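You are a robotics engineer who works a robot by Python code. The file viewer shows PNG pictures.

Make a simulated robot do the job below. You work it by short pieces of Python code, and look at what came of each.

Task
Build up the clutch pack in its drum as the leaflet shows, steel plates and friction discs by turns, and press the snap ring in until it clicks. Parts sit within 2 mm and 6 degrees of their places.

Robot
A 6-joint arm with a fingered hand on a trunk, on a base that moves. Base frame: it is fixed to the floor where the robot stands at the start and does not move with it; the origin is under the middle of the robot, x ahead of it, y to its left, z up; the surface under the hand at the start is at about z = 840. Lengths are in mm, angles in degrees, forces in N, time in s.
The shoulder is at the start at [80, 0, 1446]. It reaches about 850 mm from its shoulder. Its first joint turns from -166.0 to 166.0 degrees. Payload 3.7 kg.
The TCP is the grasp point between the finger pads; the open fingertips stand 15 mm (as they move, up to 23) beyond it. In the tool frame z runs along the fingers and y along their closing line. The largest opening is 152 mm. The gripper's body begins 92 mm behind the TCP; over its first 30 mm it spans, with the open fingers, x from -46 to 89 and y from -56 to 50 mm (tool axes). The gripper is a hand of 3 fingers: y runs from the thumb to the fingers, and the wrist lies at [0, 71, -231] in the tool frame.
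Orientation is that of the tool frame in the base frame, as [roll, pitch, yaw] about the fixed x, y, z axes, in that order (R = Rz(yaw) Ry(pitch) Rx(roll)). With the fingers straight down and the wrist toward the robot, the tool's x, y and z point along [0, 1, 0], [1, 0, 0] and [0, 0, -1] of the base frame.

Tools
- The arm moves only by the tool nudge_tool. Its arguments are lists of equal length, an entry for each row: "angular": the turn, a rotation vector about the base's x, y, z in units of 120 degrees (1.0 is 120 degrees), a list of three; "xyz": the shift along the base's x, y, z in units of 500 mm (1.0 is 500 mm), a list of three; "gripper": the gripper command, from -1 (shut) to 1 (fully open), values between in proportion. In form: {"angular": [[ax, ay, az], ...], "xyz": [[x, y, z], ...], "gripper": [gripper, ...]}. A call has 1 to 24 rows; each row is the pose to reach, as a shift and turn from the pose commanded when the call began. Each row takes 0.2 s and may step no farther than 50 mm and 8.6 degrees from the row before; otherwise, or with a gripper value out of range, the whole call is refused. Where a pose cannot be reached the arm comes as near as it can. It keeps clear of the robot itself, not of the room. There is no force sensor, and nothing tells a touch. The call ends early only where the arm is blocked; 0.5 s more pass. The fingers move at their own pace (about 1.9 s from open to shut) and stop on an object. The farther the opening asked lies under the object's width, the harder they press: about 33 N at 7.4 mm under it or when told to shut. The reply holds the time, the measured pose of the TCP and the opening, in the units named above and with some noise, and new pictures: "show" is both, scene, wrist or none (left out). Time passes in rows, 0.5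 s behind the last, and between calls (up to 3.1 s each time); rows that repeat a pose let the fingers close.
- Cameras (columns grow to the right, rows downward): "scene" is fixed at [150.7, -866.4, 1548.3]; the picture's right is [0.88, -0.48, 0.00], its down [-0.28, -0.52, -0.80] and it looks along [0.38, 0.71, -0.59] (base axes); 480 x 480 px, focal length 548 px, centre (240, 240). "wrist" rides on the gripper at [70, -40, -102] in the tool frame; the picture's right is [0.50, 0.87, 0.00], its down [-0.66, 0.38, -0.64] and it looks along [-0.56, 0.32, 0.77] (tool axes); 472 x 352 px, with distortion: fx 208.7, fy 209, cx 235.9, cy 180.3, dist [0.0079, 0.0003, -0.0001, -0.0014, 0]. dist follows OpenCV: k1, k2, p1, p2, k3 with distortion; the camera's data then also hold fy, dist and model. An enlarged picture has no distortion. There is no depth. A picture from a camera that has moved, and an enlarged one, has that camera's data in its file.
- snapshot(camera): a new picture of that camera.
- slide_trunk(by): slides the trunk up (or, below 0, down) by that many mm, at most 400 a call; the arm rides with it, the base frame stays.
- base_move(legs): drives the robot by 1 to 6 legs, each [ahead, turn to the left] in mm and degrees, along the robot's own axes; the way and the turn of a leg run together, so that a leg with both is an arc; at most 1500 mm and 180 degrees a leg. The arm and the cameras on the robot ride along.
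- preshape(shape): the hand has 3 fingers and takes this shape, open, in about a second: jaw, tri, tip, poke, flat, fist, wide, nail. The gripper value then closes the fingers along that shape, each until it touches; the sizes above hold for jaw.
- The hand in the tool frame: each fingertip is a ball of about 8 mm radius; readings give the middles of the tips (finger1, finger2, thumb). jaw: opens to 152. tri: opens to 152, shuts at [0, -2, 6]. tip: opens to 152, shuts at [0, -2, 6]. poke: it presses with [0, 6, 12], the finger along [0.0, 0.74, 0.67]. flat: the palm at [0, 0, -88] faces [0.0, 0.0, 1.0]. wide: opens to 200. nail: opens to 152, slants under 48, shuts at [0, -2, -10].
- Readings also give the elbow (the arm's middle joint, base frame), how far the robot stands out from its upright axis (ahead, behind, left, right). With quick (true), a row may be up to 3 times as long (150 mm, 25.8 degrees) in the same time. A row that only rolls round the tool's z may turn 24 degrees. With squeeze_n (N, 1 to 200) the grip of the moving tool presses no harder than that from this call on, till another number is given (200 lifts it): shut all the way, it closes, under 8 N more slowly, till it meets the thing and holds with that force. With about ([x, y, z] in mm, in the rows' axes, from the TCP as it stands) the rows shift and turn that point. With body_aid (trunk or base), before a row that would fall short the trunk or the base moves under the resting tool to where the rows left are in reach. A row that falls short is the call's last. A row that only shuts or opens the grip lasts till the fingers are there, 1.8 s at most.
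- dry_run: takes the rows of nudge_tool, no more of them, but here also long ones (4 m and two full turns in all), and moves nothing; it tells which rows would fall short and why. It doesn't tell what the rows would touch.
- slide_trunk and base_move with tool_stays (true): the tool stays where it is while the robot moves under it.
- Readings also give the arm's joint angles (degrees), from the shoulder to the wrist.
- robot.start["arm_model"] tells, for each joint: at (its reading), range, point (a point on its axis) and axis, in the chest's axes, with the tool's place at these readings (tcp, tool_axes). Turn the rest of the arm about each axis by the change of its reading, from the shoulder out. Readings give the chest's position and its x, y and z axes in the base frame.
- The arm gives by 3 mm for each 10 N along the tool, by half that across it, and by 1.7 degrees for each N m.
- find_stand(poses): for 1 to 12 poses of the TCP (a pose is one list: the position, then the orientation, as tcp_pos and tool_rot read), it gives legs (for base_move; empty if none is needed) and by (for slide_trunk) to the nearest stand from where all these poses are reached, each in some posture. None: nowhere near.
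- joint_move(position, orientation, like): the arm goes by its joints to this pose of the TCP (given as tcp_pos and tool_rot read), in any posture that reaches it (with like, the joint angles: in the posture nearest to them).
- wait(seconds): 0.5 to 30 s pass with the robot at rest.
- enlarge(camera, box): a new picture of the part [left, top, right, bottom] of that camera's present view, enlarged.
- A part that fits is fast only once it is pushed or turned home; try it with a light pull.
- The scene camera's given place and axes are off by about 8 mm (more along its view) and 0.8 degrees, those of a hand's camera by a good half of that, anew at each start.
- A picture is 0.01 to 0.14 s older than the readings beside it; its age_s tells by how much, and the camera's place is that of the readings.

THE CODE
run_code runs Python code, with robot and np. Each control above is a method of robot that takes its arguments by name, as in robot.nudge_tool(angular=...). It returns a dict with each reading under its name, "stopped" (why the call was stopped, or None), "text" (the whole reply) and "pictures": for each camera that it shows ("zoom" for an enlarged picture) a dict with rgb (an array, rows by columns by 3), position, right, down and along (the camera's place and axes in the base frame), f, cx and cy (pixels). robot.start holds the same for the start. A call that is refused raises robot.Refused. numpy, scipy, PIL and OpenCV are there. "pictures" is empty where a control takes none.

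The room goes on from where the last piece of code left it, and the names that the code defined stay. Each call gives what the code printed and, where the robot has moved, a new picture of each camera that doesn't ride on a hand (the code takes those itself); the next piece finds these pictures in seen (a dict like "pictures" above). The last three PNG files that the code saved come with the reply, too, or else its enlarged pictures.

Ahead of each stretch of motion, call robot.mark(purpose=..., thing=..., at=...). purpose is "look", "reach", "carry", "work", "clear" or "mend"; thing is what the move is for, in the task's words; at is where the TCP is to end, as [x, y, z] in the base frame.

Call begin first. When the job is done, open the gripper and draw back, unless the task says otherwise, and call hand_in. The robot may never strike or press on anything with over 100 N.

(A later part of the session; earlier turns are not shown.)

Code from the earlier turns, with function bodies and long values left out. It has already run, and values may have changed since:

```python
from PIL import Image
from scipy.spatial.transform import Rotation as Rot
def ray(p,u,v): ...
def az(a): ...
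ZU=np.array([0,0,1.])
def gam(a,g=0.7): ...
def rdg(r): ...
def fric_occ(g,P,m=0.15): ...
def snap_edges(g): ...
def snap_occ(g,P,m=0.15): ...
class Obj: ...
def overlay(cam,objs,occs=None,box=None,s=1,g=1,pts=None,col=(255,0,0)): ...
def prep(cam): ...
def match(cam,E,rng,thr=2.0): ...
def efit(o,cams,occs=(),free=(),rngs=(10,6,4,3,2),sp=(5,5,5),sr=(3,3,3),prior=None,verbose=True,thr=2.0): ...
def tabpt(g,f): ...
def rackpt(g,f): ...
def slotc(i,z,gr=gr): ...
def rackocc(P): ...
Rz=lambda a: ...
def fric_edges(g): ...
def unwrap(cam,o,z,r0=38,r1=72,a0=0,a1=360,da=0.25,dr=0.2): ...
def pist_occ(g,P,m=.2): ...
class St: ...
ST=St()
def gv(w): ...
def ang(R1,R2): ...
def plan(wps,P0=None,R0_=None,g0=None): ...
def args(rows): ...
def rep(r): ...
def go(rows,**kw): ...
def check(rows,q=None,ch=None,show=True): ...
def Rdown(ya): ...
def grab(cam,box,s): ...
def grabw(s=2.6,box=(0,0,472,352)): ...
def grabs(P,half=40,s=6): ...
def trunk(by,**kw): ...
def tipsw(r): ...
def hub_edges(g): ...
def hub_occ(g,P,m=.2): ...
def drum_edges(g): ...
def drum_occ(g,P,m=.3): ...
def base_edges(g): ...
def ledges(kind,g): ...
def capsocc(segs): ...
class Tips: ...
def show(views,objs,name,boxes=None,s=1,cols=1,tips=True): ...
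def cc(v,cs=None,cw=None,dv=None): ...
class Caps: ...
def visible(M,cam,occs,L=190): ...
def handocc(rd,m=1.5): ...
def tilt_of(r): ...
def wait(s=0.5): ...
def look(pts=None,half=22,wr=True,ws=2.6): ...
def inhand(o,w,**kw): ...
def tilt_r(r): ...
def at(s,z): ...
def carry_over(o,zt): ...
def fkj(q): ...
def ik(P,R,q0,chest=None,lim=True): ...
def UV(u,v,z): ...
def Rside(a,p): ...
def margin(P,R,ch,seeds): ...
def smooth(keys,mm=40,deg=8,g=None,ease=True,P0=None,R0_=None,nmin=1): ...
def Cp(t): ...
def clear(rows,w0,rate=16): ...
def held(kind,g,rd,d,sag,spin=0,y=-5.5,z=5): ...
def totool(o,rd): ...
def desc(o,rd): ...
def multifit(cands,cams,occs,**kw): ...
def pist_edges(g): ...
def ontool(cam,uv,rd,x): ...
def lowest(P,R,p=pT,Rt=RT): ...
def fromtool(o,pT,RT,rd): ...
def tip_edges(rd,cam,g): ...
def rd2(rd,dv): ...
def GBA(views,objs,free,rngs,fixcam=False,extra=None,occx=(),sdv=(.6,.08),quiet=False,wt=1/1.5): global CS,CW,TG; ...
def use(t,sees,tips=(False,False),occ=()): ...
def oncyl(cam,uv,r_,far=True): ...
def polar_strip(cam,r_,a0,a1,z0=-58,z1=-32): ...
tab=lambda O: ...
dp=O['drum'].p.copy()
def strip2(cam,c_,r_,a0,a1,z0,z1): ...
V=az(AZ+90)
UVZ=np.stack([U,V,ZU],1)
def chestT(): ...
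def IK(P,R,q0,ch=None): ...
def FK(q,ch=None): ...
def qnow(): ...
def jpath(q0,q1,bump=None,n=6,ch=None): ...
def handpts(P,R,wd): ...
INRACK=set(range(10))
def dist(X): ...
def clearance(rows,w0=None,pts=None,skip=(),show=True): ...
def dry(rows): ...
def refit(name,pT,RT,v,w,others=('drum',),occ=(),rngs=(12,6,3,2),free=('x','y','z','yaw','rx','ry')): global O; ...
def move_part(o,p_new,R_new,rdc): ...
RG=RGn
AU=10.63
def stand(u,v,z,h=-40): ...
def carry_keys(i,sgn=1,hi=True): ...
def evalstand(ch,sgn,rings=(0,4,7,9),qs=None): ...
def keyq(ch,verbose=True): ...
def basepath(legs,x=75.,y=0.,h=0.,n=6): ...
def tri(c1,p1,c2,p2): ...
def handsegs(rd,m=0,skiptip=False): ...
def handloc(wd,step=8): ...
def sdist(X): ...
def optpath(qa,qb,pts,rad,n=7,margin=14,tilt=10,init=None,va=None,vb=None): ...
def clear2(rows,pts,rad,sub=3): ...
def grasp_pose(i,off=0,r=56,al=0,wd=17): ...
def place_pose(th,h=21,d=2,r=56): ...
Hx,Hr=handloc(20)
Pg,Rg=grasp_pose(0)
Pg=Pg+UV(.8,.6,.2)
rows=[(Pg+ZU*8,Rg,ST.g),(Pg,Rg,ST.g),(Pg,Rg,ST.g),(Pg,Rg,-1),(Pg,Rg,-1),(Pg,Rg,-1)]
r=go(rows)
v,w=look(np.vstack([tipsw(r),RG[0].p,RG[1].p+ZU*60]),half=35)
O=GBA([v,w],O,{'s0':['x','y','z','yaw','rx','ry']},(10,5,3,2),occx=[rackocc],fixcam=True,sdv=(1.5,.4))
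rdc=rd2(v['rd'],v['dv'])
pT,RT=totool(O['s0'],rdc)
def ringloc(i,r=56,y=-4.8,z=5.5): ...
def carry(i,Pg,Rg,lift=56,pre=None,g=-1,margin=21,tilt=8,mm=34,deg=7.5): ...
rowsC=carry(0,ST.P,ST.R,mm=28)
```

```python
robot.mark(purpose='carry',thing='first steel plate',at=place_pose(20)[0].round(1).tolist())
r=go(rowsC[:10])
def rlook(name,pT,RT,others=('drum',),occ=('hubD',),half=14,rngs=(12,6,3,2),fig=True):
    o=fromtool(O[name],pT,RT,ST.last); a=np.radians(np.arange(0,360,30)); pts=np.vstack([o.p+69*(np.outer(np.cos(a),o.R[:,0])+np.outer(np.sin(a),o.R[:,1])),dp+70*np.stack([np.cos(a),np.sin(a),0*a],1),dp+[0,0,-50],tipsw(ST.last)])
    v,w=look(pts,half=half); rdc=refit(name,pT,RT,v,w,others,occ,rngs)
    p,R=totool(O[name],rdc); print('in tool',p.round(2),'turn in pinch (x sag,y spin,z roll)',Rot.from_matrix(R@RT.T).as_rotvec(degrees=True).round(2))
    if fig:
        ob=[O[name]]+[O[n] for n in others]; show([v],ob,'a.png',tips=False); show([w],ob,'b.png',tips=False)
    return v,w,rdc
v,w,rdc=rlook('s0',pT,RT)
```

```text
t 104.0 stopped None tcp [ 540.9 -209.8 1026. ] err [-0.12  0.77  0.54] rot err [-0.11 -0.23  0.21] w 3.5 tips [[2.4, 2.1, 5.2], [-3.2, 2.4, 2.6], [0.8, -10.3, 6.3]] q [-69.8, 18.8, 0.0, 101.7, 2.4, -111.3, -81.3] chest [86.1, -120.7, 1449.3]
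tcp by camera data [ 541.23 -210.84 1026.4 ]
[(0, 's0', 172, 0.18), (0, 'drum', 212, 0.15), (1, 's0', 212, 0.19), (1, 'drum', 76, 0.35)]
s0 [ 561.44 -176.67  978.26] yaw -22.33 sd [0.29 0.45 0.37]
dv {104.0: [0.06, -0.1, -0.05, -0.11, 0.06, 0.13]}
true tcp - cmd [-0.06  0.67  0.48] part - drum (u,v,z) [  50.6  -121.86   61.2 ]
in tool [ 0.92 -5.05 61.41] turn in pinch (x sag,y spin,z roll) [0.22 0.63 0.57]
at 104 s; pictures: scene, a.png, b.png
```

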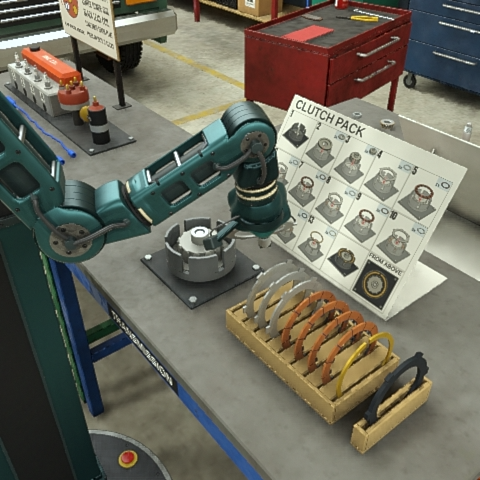

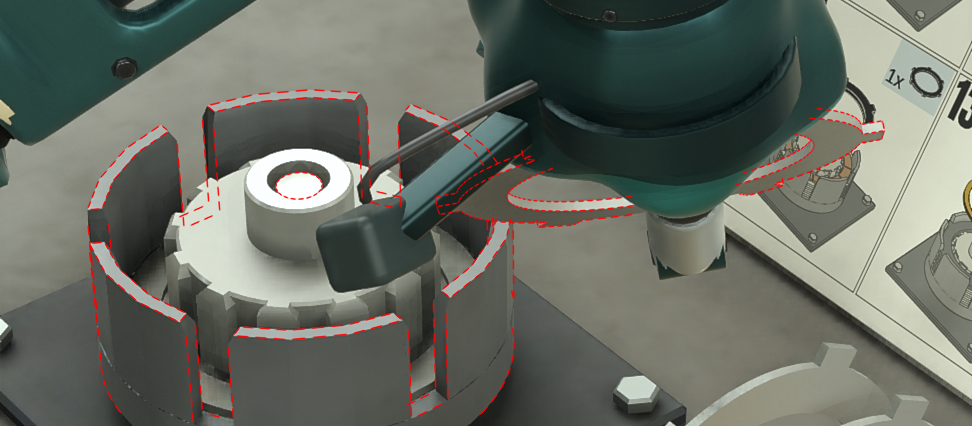

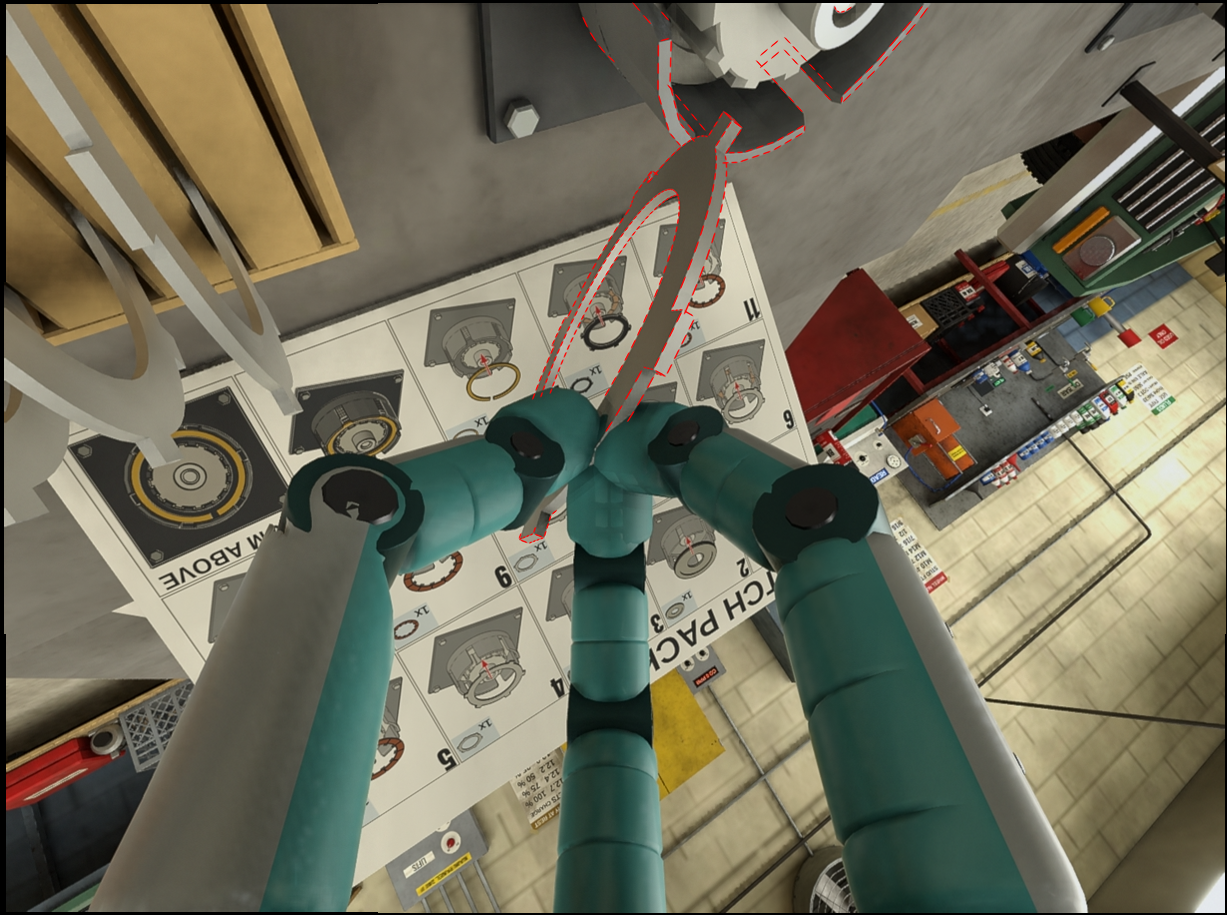

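```python
Pp,Rp=place_pose(20)
rows=smooth([(P,R) for P,R,g in rowsC[10:]]+[(Pp+ZU*26,Rp)],mm=28,deg=7.5,g=-1); check(rows); dry(rows)
r=go(rows)
v,w,rdc=rlook('s0',pT,RT,others=('drum','hubD'),occ=())
def tiltrep(o):
    R=UVZ.T@o.R
    if R[2,2]<0: R=R@np.diag([1,-1,-1])
    n=R[:,2]; D=Rot.align_vectors([[0,0,1]],[n])[0].as_matrix()@R
    print('centre',((o.p-dp)@UVZ).round(2),'tilt u %.2f v %.2f'%(np.degrees(np.arctan2(n[0],n[2])),np.degrees(np.arctan2(n[1],n[2]))),'x axis az from U %.2f'%np.degrees(np.arctan2(D[1,0],D[0,0])))
tiltrep(O['s0'])
```

```text
rows 10 max err 0.0 min [-115.  -21.  103.  -11. -111.  -78.] max [-70.  17. 123.  10. -69.  21.] end [-114.  -21.  118.  -10.  -69.   21.] max step 19.7
dry: every row is in reach
t 106.4 stopped None tcp [436.3 -75.4 972.8] err [0.05 0.78 0.19] rot err [ 0.02 -0.1   0.37] w 3.5 tips [[2.4, 2.1, 5.2], [-3.2, 2.4, 2.6], [0.8, -10.3, 6.3]] q [-114.5, -20.8, 0.0, 118.6, -10.3, -69.4, 20.6] chest [88.5, -122.4, 1450.4]
tcp by camera data [436.07 -77.62 972.59]
[(0, 's0', 260, 0.15), (0, 'drum', 175, 0.14), (0, 'hubD', 161, 0.16), (1, 's0', 218, 0.19), (1, 'drum', 161, 0.21), (1, 'hubD', 141, 0.22)]
s0 [491.5  -64.66 946.43] yaw -79.01 sd [0.07 0.07 0.05]
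dv {106.4: [0.22, -0.68, -0.06, 0.02, -0.01, -0.06]}
true tcp - cmd [0.28 0.1  0.14] part - drum (u,v,z) [ 2.52  1.13 29.37]
in tool [ 0.78 -5.64 61.75] turn in pinch (x sag,y spin,z roll) [0.86 0.45 0.64]
centre [ 2.52  1.13 29.37] tilt u 20.85 v -0.76 x axis az from U -89.48
at 106 s; pictures: scene, a.png, b.png
```

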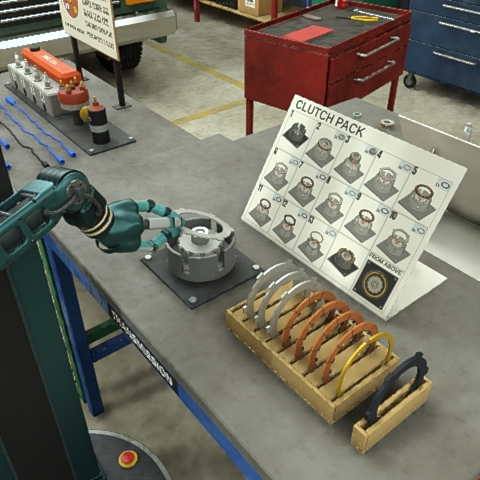

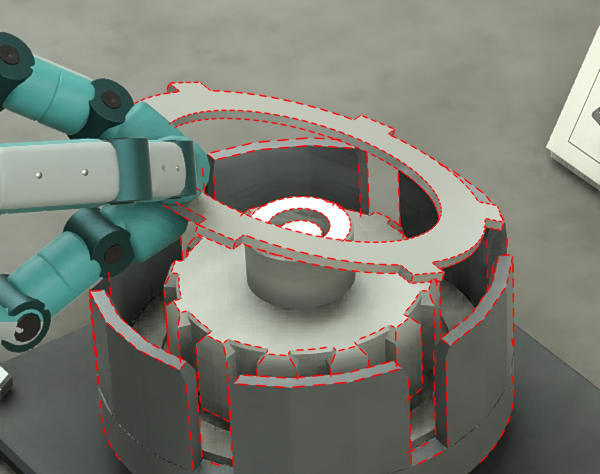

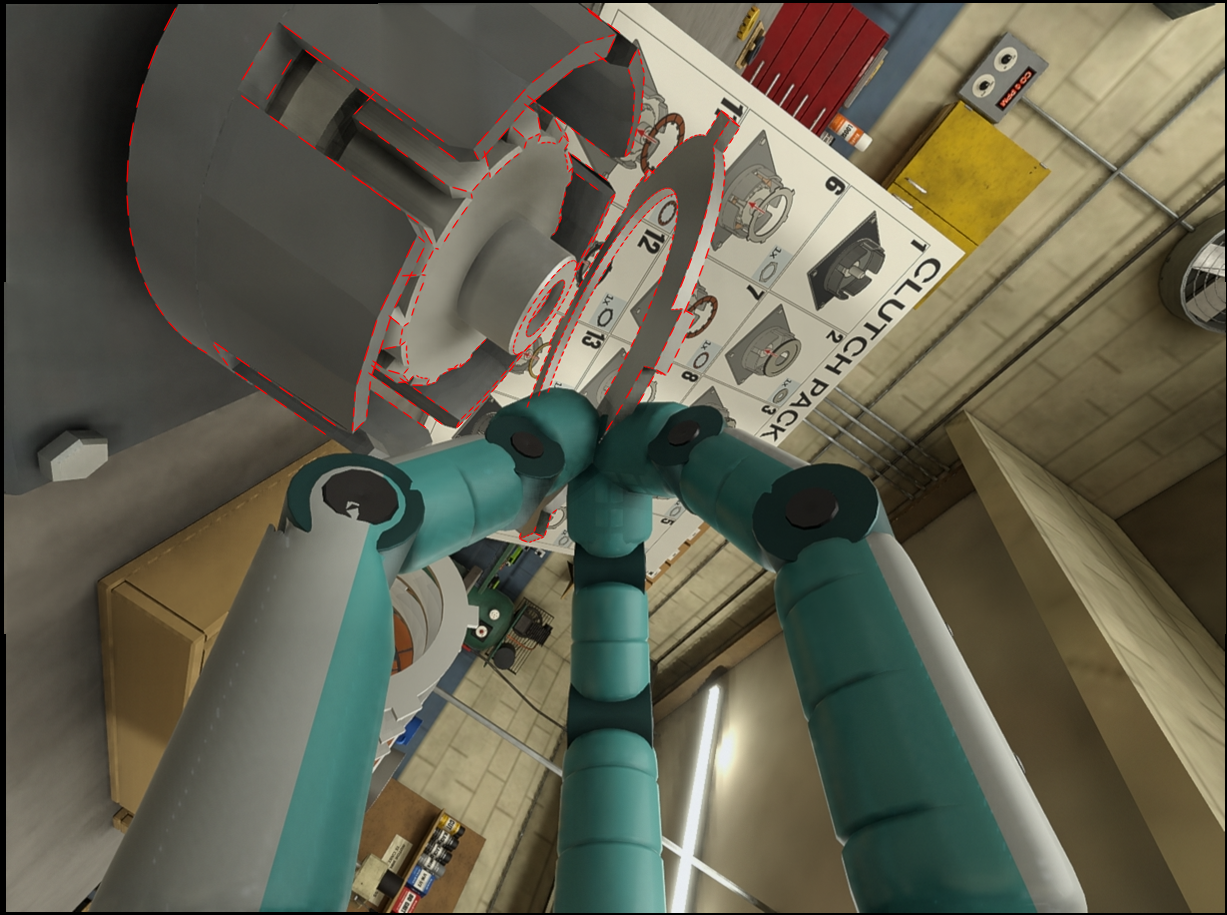

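```python
Pt,Rt=rdg(rdc); c0=cc(w)
for n,pw,e,s in[('tDIP',(523,445),az(-90),10),('tPIP',(360,497),az(-90),9.6),('fDIP',(683,433),az(30),-9.9),('fPIP',(811,507),az(30),-9.2)]:
    o,d=ray(c0,*pw); o=Rt.T@(o-Pt); d=Rt.T@d; nn=np.cross(ZU,e); x=o+d*(s-o@nn)/(d@nn); print(n,'radial %.1f z %.1f'%(x@e,x[2]))
def ringR(o,th,spin=None):
    """the part's rotation, tilted th toward +U, its pattern lined up with the slots"""
    R=UVZ.T@o.R; F=np.eye(3)
    if R[2,2]<0: F=np.diag([1,-1,-1]); R=R@F
    D=Rot.align_vectors([[0,0,1]],[R[:,2]])[0].as_matrix()@R; a=np.degrees(np.arctan2(D[1,0],D[0,0]))
    if spin is None: a=np.round(a/30)*30 if o.kind!='snap' else a
    else: a=spin
    return UVZ@Rot.from_euler('y',th,degrees=True).as_matrix()@Rz(a)@F
def pen(o):
    X=np.vstack([o.edges()[:,0],o.edges().mean(1)]); return int(O['drum'].occ(X).sum()),int(O['hubD'].occ(X).sum())
for th in(12,14,16,18,20,22):
    for h in(18,21):
        z=h+1.5-56*np.sin(np.radians(th)); L=[]
        for d in np.arange(-1,4.1,.5):
            o=O['s0'].copy(); o.R=ringR(o,th); o.p=dp+UV(d,0,z)
            if pen(o)==(0,0): L.append(d)
        print(th,h,'z %.1f'%z,'free d',(min(L),max(L)) if L else None)
Image.fromarray(v['rgb']).resize((v['rgb'].shape[1]*2,v['rgb'].shape[0]*2),Image.BICUBIC).save('a.png')
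```

```text
tDIP radial 24.1 z -16.3
tPIP radial 45.5 z -41.3
fDIP radial 22.9 z -11.9
fPIP radial 40.0 z -40.6
12 18 z 7.9 free d (np.float64(-0.5), np.float64(2.5))
12 21 z 10.9 free d (np.float64(-1.0), np.float64(3.0))
14 18 z 6.0 free d (np.float64(0.0), np.float64(3.0))
14 21 z 9.0 free d (np.float64(0.0), np.float64(3.0))
16 18 z 4.1 free d (np.float64(0.5), np.float64(3.5))
16 21 z 7.1 free d (np.float64(0.5), np.float64(3.5))
18 18 z 2.2 free d (np.float64(1.5), np.float64(3.0))
18 21 z 5.2 free d (np.float64(1.0), np.float64(4.0))
20 18 z 0.3 free d (np.float64(2.0), np.float64(2.0))
20 21 z 3.3 free d (np.float64(2.0), np.float64(3.5))
22 18 z -1.5 free d None
22 21 z 1.5 free d (np.float64(2.5), np.float64(3.0))
at 106 s; pictures: a.png
```

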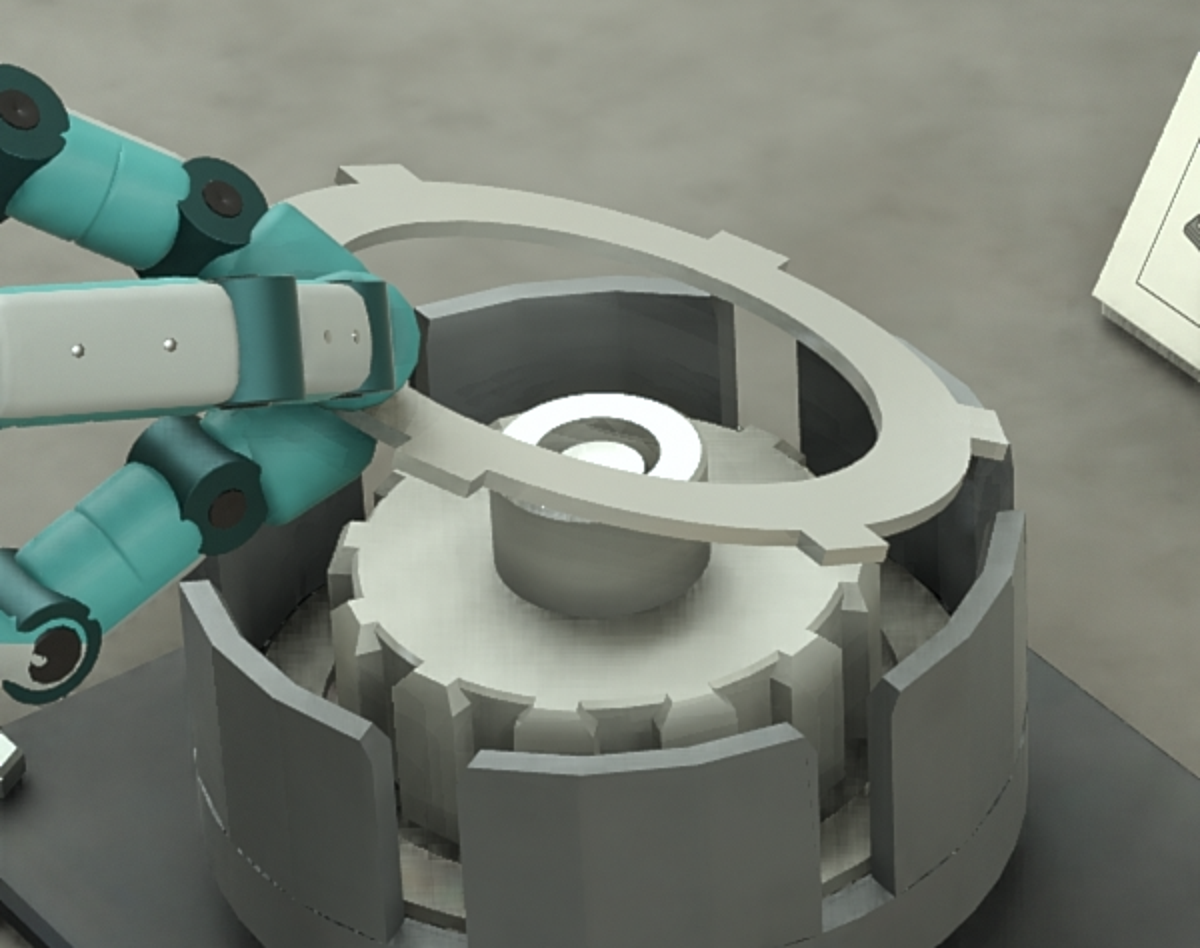

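```python
o=O['s0']; pT1,RT1=totool(o,rdc)
Pp,Rp=move_part(o,dp+UV(2.5,0,2.6),ringR(o,20),rdc); print((Pp-dp)@UVZ,Rot.from_matrix(Rp@Rside(AU,20).T).as_rotvec(degrees=True)@UVZ)
rows=[(Pp+ZU*19,Rp,-1),(Pp+ZU*10,Rp,-1),(Pp+ZU*3.5,Rp,-1),(Pp,Rp,-1)]
r=go(rows)
v,w,rdc=rlook('s0',pT1,RT1,others=('drum','hubD'),occ=(),rngs=(8,4,3,2)); tiltrep(O['s0'])
Image.fromarray(v['rgb']).resize((v['rgb'].shape[1]*2,v['rgb'].shape[0]*2),Image.BICUBIC).save('a.png')
```

```text
[-54.32  -0.37  27.96] [-0.89 -0.84 -0.36]
t 107.5 stopped None tcp [435.1 -77.3 946.4] err [-0.82 -0.68  1.38] rot err [-0.19  0.42  0.43] w 3.5 tips [[2.4, 2.1, 5.2], [-3.2, 2.4, 2.6], [0.8, -10.3, 6.3]] q [-115.7, -20.7, 0.0, 112.1, -12.7, -63.4, 23.4] chest [88.2, -122.4, 1450.4]
tcp by camera data [435.89 -76.98 944.69]
[(0, 's0', 227, 0.17), (0, 'drum', 168, 0.12), (0, 'hubD', 157, 0.15), (1, 's0', 134, 0.18), (1, 'drum', 90, 0.23), (1, 'hubD', 93, 0.47)]
s0 [491.31 -65.83 919.75] yaw -79.36 sd [0.08 0.07 0.06]
dv {107.5: [0.81, 0.75, -1.04, 0.05, -0.15, -0.03]}
true tcp - cmd [-0.    0.07  0.34] part - drum (u,v,z) [2.12 0.01 2.7 ]
in tool [ 0.72 -5.35 61.72] turn in pinch (x sag,y spin,z roll) [-0.39 -0.06  0.12]
centre [2.12 0.01 2.7 ] tilt u 20.00 v 0.02 x axis az from U -90.00
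at 108 s; pictures: scene, b.png, a.png
```

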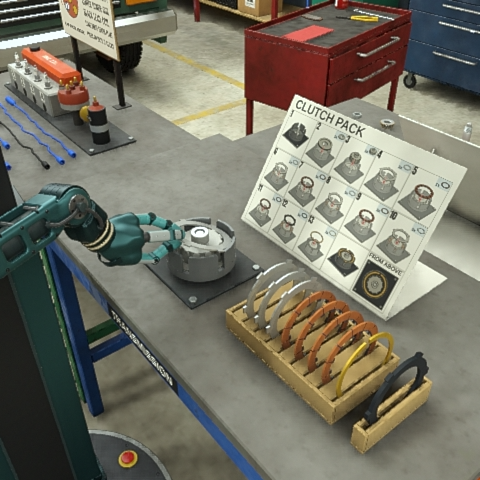

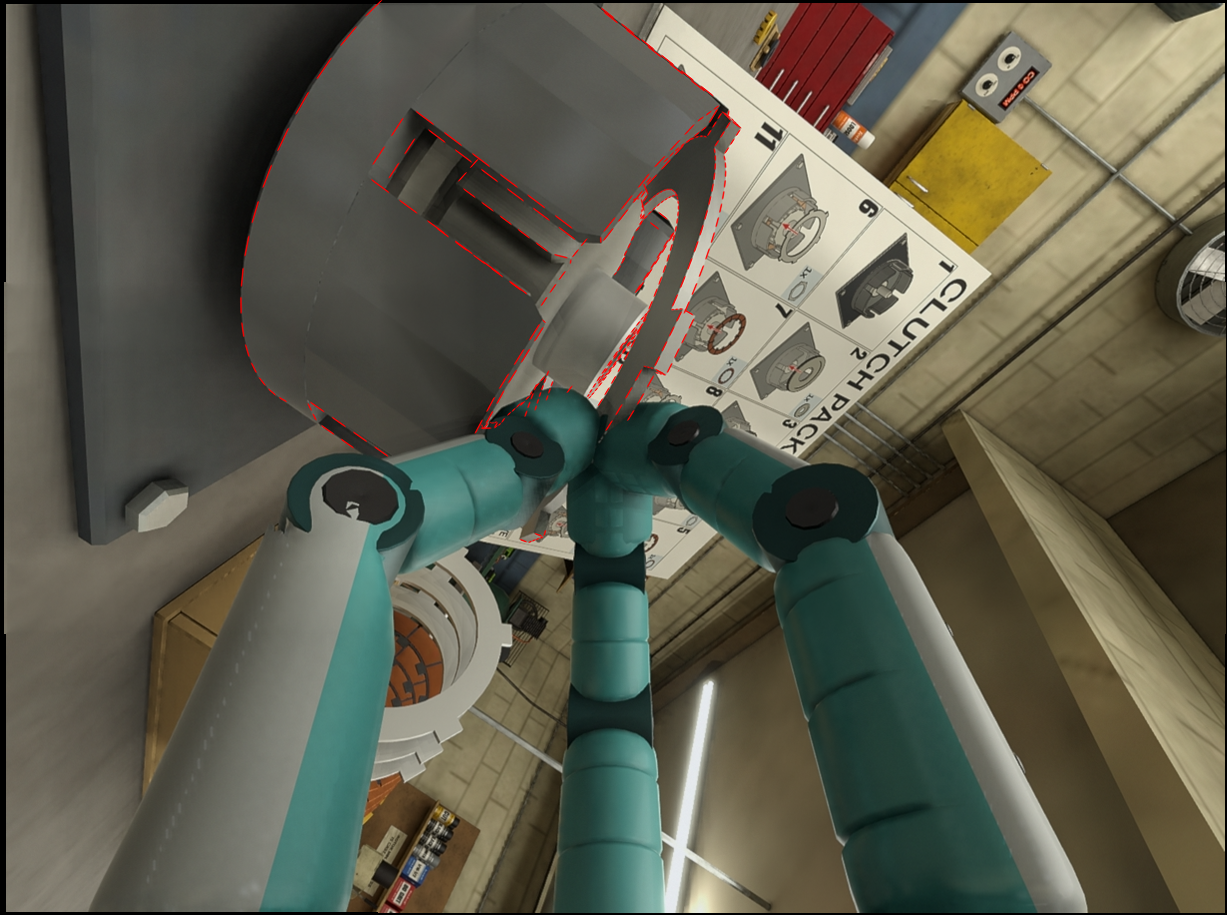

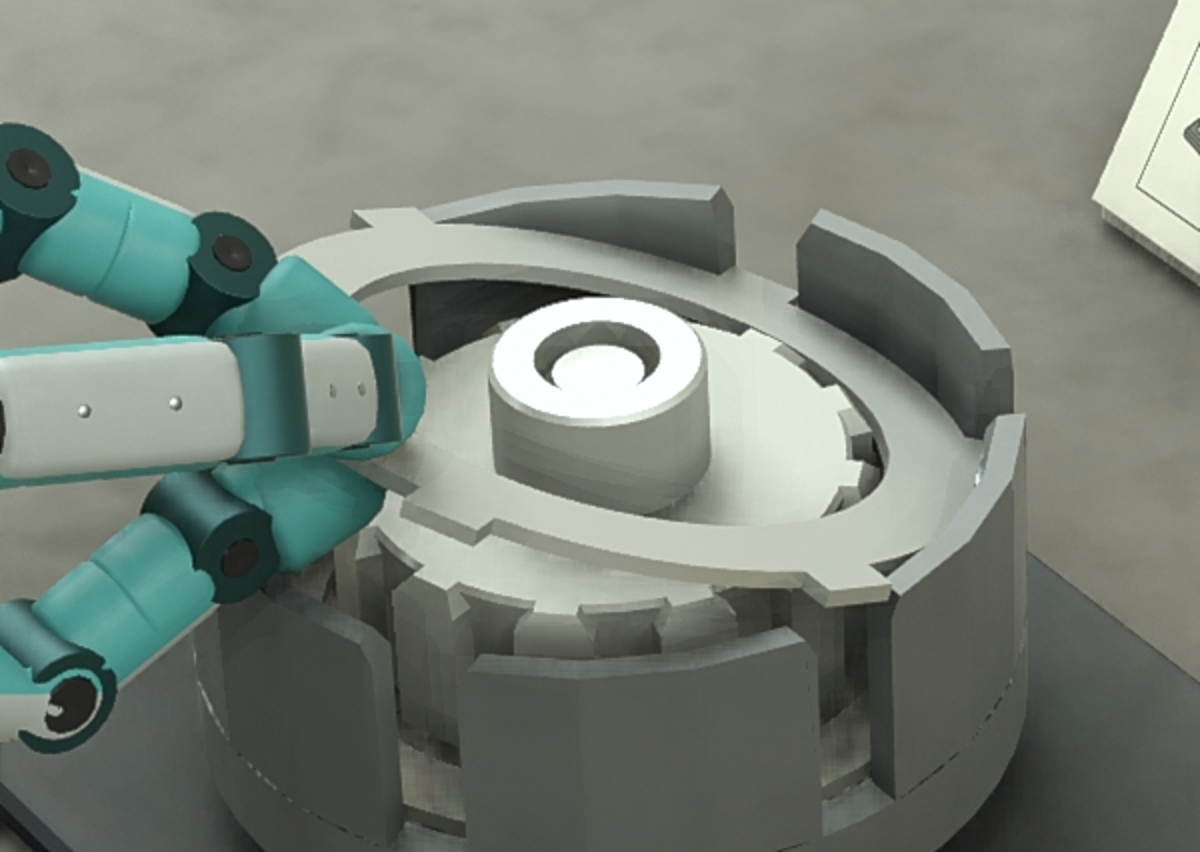

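```python
def Rp_(R,dp_): return Rot.from_rotvec(V*np.radians(dp_)).as_matrix()@R
def release_rows(Pp,Rp,wd=20):
    g=gv(wd)
    return [(Pp+UV(0,0,1.5),Rp,g),(Pp+UV(1,0,3),Rp_(Rp,2),g),(Pp+UV(-2,0,2.5),Rp_(Rp,7),g),(Pp+UV(-10,0,2),Rp_(Rp,12),g),(Pp+UV(-19,0,4),Rp_(Rp,17),g),(Pp+UV(-23,-3,12),Rp_(Rp,20),g)]
rows=release_rows(ST.P,ST.R); check(rows); dry(rows)
robot.mark(purpose='clear',thing='first steel plate',at=rows[-1][0].round(1).tolist())
r=go(rows)
def dlook(name,zb,others=('drum','hubD'),occ=(),rngs=(8,4,3,2),wr=True):
    global O
    a=np.radians(np.arange(0,360,30)); pts=np.vstack([dp+72*np.stack([np.cos(a),np.sin(a),0*a],1),dp+72*np.stack([np.cos(a),np.sin(a),0*a],1)+[0,0,-50]])
    v,w=look(pts,half=10); o=O[name].copy(); o.R=ringR(o,0); o.p=dp+ZU*(zb+o.g['t']/2); O[name]=o
    for x in(v,w): x['see']=[name]+list(others); x['occ']=list(occ)
    Image.fromarray(gam(v['rgb'],.8)).resize((v['rgb'].shape[1]*2,v['rgb'].shape[0]*2),Image.BICUBIC).save('c.png')
    O=GBA([v,w],O,{name:['x','y','z','yaw','rx','ry']},rngs,fixcam=True,sdv=(1.,.15)); tiltrep(O[name]); print('expected centre z',zb+o.g['t']/2)
    ob=[O[name]]+[O[n] for n in list(others)+list(occ)]
    Image.fromarray(overlay(cc(v),[O[name]],ob+[handocc(v['rd'])],s=2)).save('a.png'); Image.fromarray(overlay(cc(w),[O[name]],ob+[handocc(v['rd'])],g=.7)).save('b.png')
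    return v,w
v,w=dlook('s0',-39)
```

```text
rows 6 max err 0.0 min [-116.  -21.  112.  -13.  -98.   16.] max [-112.  -14.  122.   -4.  -63.   25.] end [-112.  -14.  122.   -4.  -98.   16.] max step 8.3
dry: every row is in reach
t 109.1 stopped None tcp [412.4 -83.7 957.6] err [-1.47  0.11  0.58] rot err [-0.2   0.31  0.31] w 19.6 tips [[14.9, 9.1, 5.8], [-14.9, 9.0, 5.7], [0.0, -17.6, 5.9]] q [-111.4, -14.1, 0.0, 122.6, -4.0, -98.7, 15.2] chest [88.2, -122.3, 1450.4]
tcp by camera data [413.03 -84.27 957.94]
[(0, 's0', 37, 0.51), (0, 'drum', 201, 0.13), (0, 'hubD', 175, 0.15), (1, 's0', 23, 0.71), (1, 'drum', 163, 0.16), (1, 'hubD', 121, 0.17)]
s0 [489.68 -66.81 879.22] yaw -79.83 sd [0.2  0.37 0.31]
dv {109.1: [1.02, 0.55, -0.07, 0.04, -0.03, 0.04]}
centre [  0.34  -0.65 -37.83] tilt u 0.12 v 1.48 x axis az from U -90.47
expected centre z -37.475
at 109 s; pictures: scene, c.png, a.png, b.png
```

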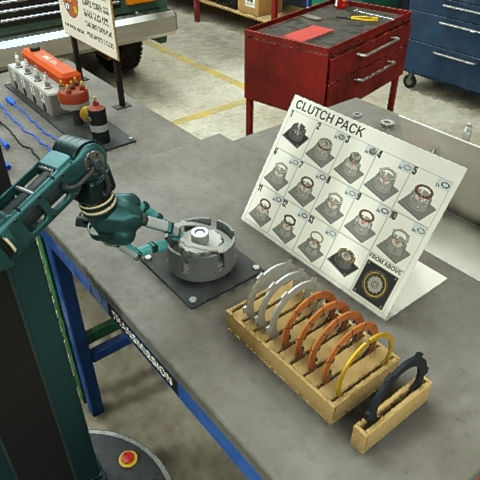

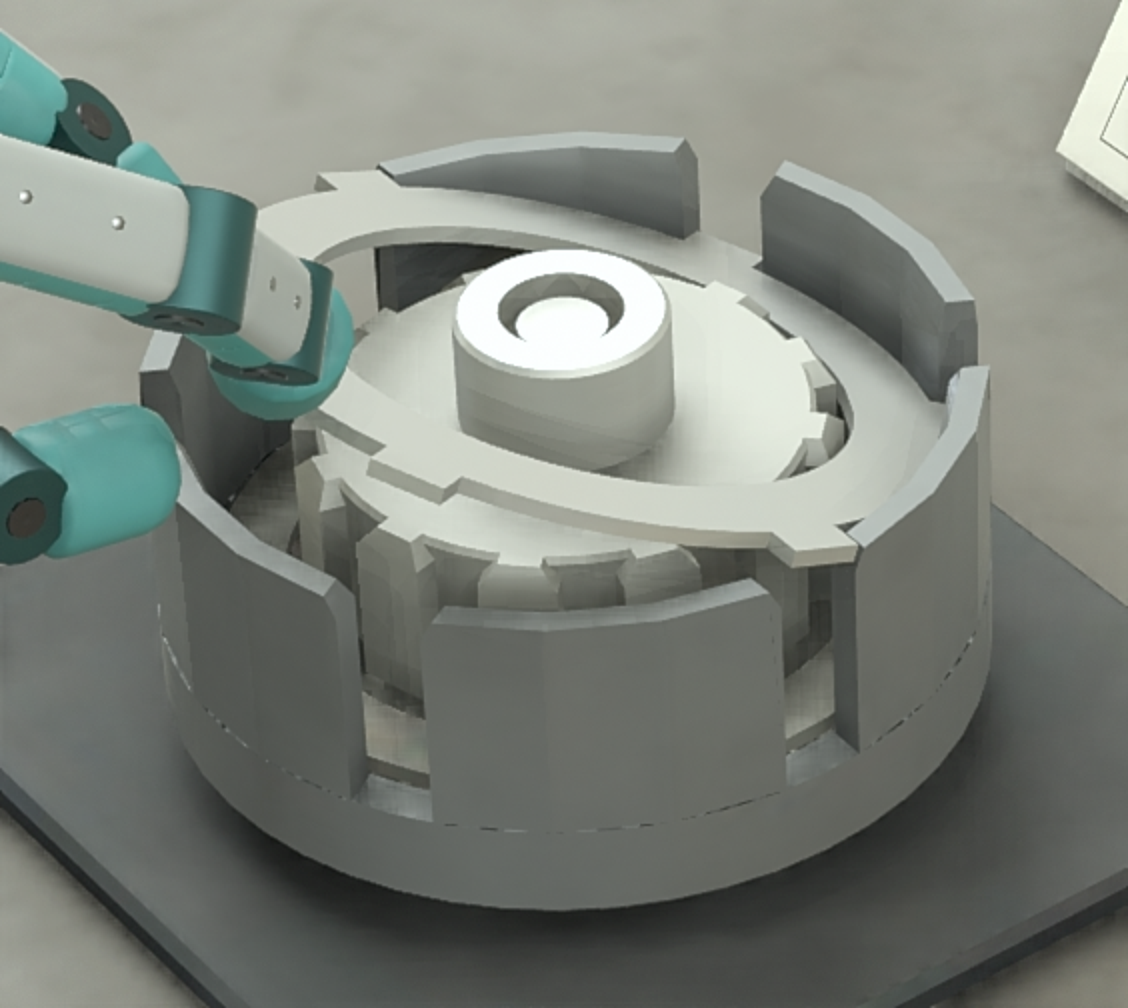

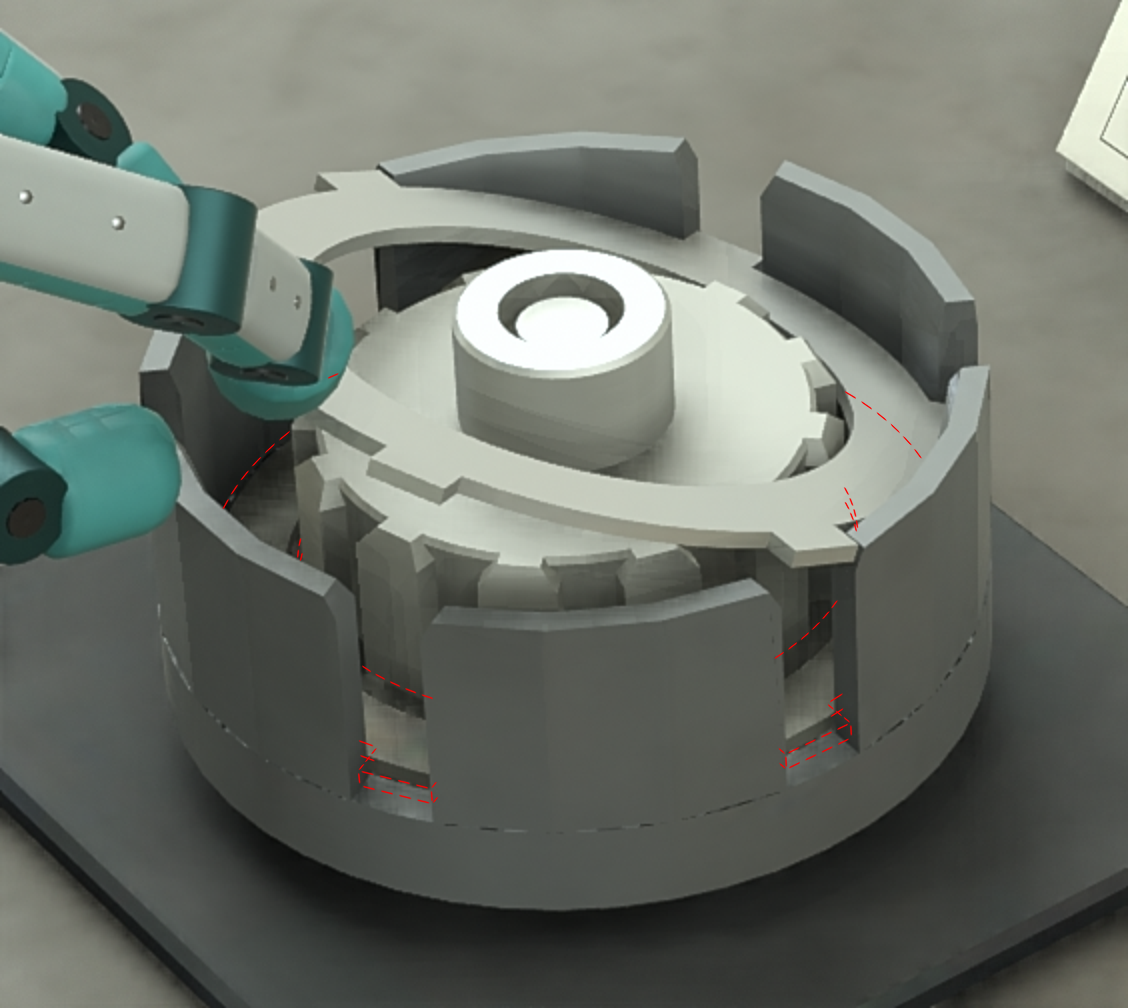

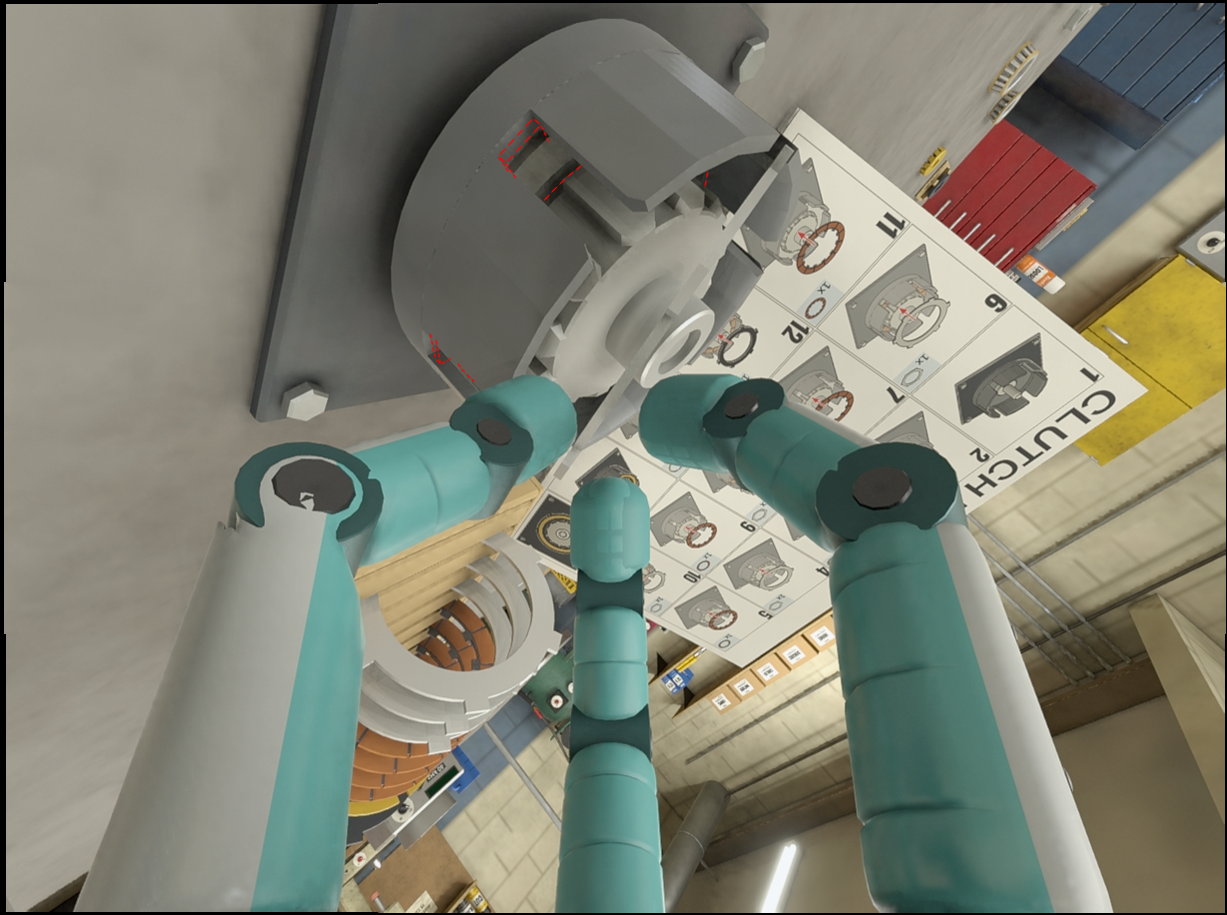

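```python
def refit_at(name,p,th,v,w,others=('drum','hubD'),occ=(),rngs=(8,4,3,2)):
    global O
    o=O[name].copy(); o.R=ringR(o,th); o.p=dp+UV(*p); O[name]=o
    for x in(v,w): x['see']=[name]+list(others); x['occ']=list(occ)
    O=GBA([v,w],O,{name:['x','y','z','yaw','rx','ry']},rngs,fixcam=True,sdv=(1.,.15)); tiltrep(O[name])
refit_at('s0',(2,0,2),21,v,w)
def fingers_at(u,z,pitch,wd):
    """TCP pose that puts the two finger tips' middles at u, z from the rim's centre"""
    R=Rside(AU,pitch); r_=wd/2+8; return dp+UV(u,0,z)-R@[0,r_/2,6],R
def tipsuv(P,R,wd):
    r_=wd/2+8; return ((np.array([[.866*r_,.5*r_,6],[0,-r_,6]])@R.T+P-dp)@UVZ).round(1)
print(tipsuv(ST.P,ST.R,20))
rows=[fingers_at(u,z,p,wd)+(gv(wd),) for u,z,p,wd in[(-58,47,44,44),(-49,41,49,44),(-48,31,49,44),(-48,22,49,44),(-48,14,49,44),(-48,7,49,44)]]
for P,R,g in rows: print(((P-dp)@UVZ).round(1),tipsuv(P,R,44).tolist())
check(rows); dry(rows)
```

```text
[(0, 's0', 212, 0.14), (0, 'drum', 204, 0.13), (0, 'hubD', 174, 0.14), (1, 's0', 152, 0.13), (1, 'drum', 163, 0.17), (1, 'hubD', 122, 0.19)]
s0 [491.42 -66.01 917.82] yaw -79.28 sd [0.1  0.14 0.1 ]
dv {109.1: [1.05, 0.54, -0.06, 0.05, -0.0, 0.04]}
centre [ 2.19 -0.19  0.76] tilt u 20.43 v 0.32 x axis az from U -89.96
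[[-67.   12.3  42.9]
 [-84.   -3.7  22.2]]
[-72.7  -0.   40.4] [[-58.0, 26.0, 47.0], [-89.3, -0.0, 14.6]]
[-64.3   0.   35.7] [[-49.0, 26.0, 41.0], [-83.0, -0.0, 11.5]]
[-63.3   0.   25.7] [[-48.0, 26.0, 31.0], [-82.0, -0.0, 1.5]]
[-63.3   0.   16.7] [[-48.0, 26.0, 22.0], [-82.0, -0.0, -7.5]]
[-63.3   0.    8.7] [[-48.0, 26.0, 14.0], [-82.0, -0.0, -15.5]]
[-63.3   0.    1.7] [[-48.0, 26.0, 7.0], [-82.0, -0.0, -22.5]]
rows 6 max err 0.0 min [-110.  -10.  111.   -2. -111.   14.] max [-109.   -6.  121.   -0. -104.   15.] end [-109.   -7.  111.   -0. -104.   14.] max step 6.1
dry: every row is in reach
at 109 s; pictures: scene
```

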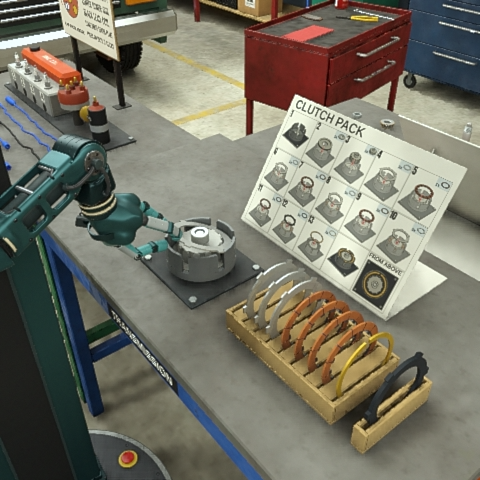

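```python
robot.mark(purpose='mend',thing='first steel plate',at=rows[-1][0].round(1).tolist())
r=go(rows)
v,w=dlook('s0',-39)
```

```text
t 110.6 stopped None tcp [426.5 -78.1 919.2] err [-0.56 -0.2   0.46] rot err [-0.08 -0.12  0.47] w 44.4 tips [[26.1, 14.6, 6.1], [-26.0, 14.9, 5.7], [0.0, -30.0, 6.2]] q [-108.1, -6.6, 0.0, 111.5, -0.3, -104.0, 12.8] chest [88.3, -122.5, 1450.4]
tcp by camera data [427.17 -78.86 919.15]
[(0, 's0', 64, 0.24), (0, 'drum', 223, 0.14), (0, 'hubD', 165, 0.17), (1, 's0', 27, 0.34), (1, 'drum', 152, 0.17), (1, 'hubD', 102, 0.16)]
s0 [489.47 -66.52 879.64] yaw -79.80 sd [0.12 0.23 0.17]
dv {110.6: [0.72, -0.02, -0.46, 0.02, 0.09, -0.05]}
centre [  0.18  -0.32 -37.41] tilt u -0.08 v -0.04 x axis az from U -90.43
expected centre z -37.475
at 111 s; pictures: scene, c.png, a.png, b.png
```

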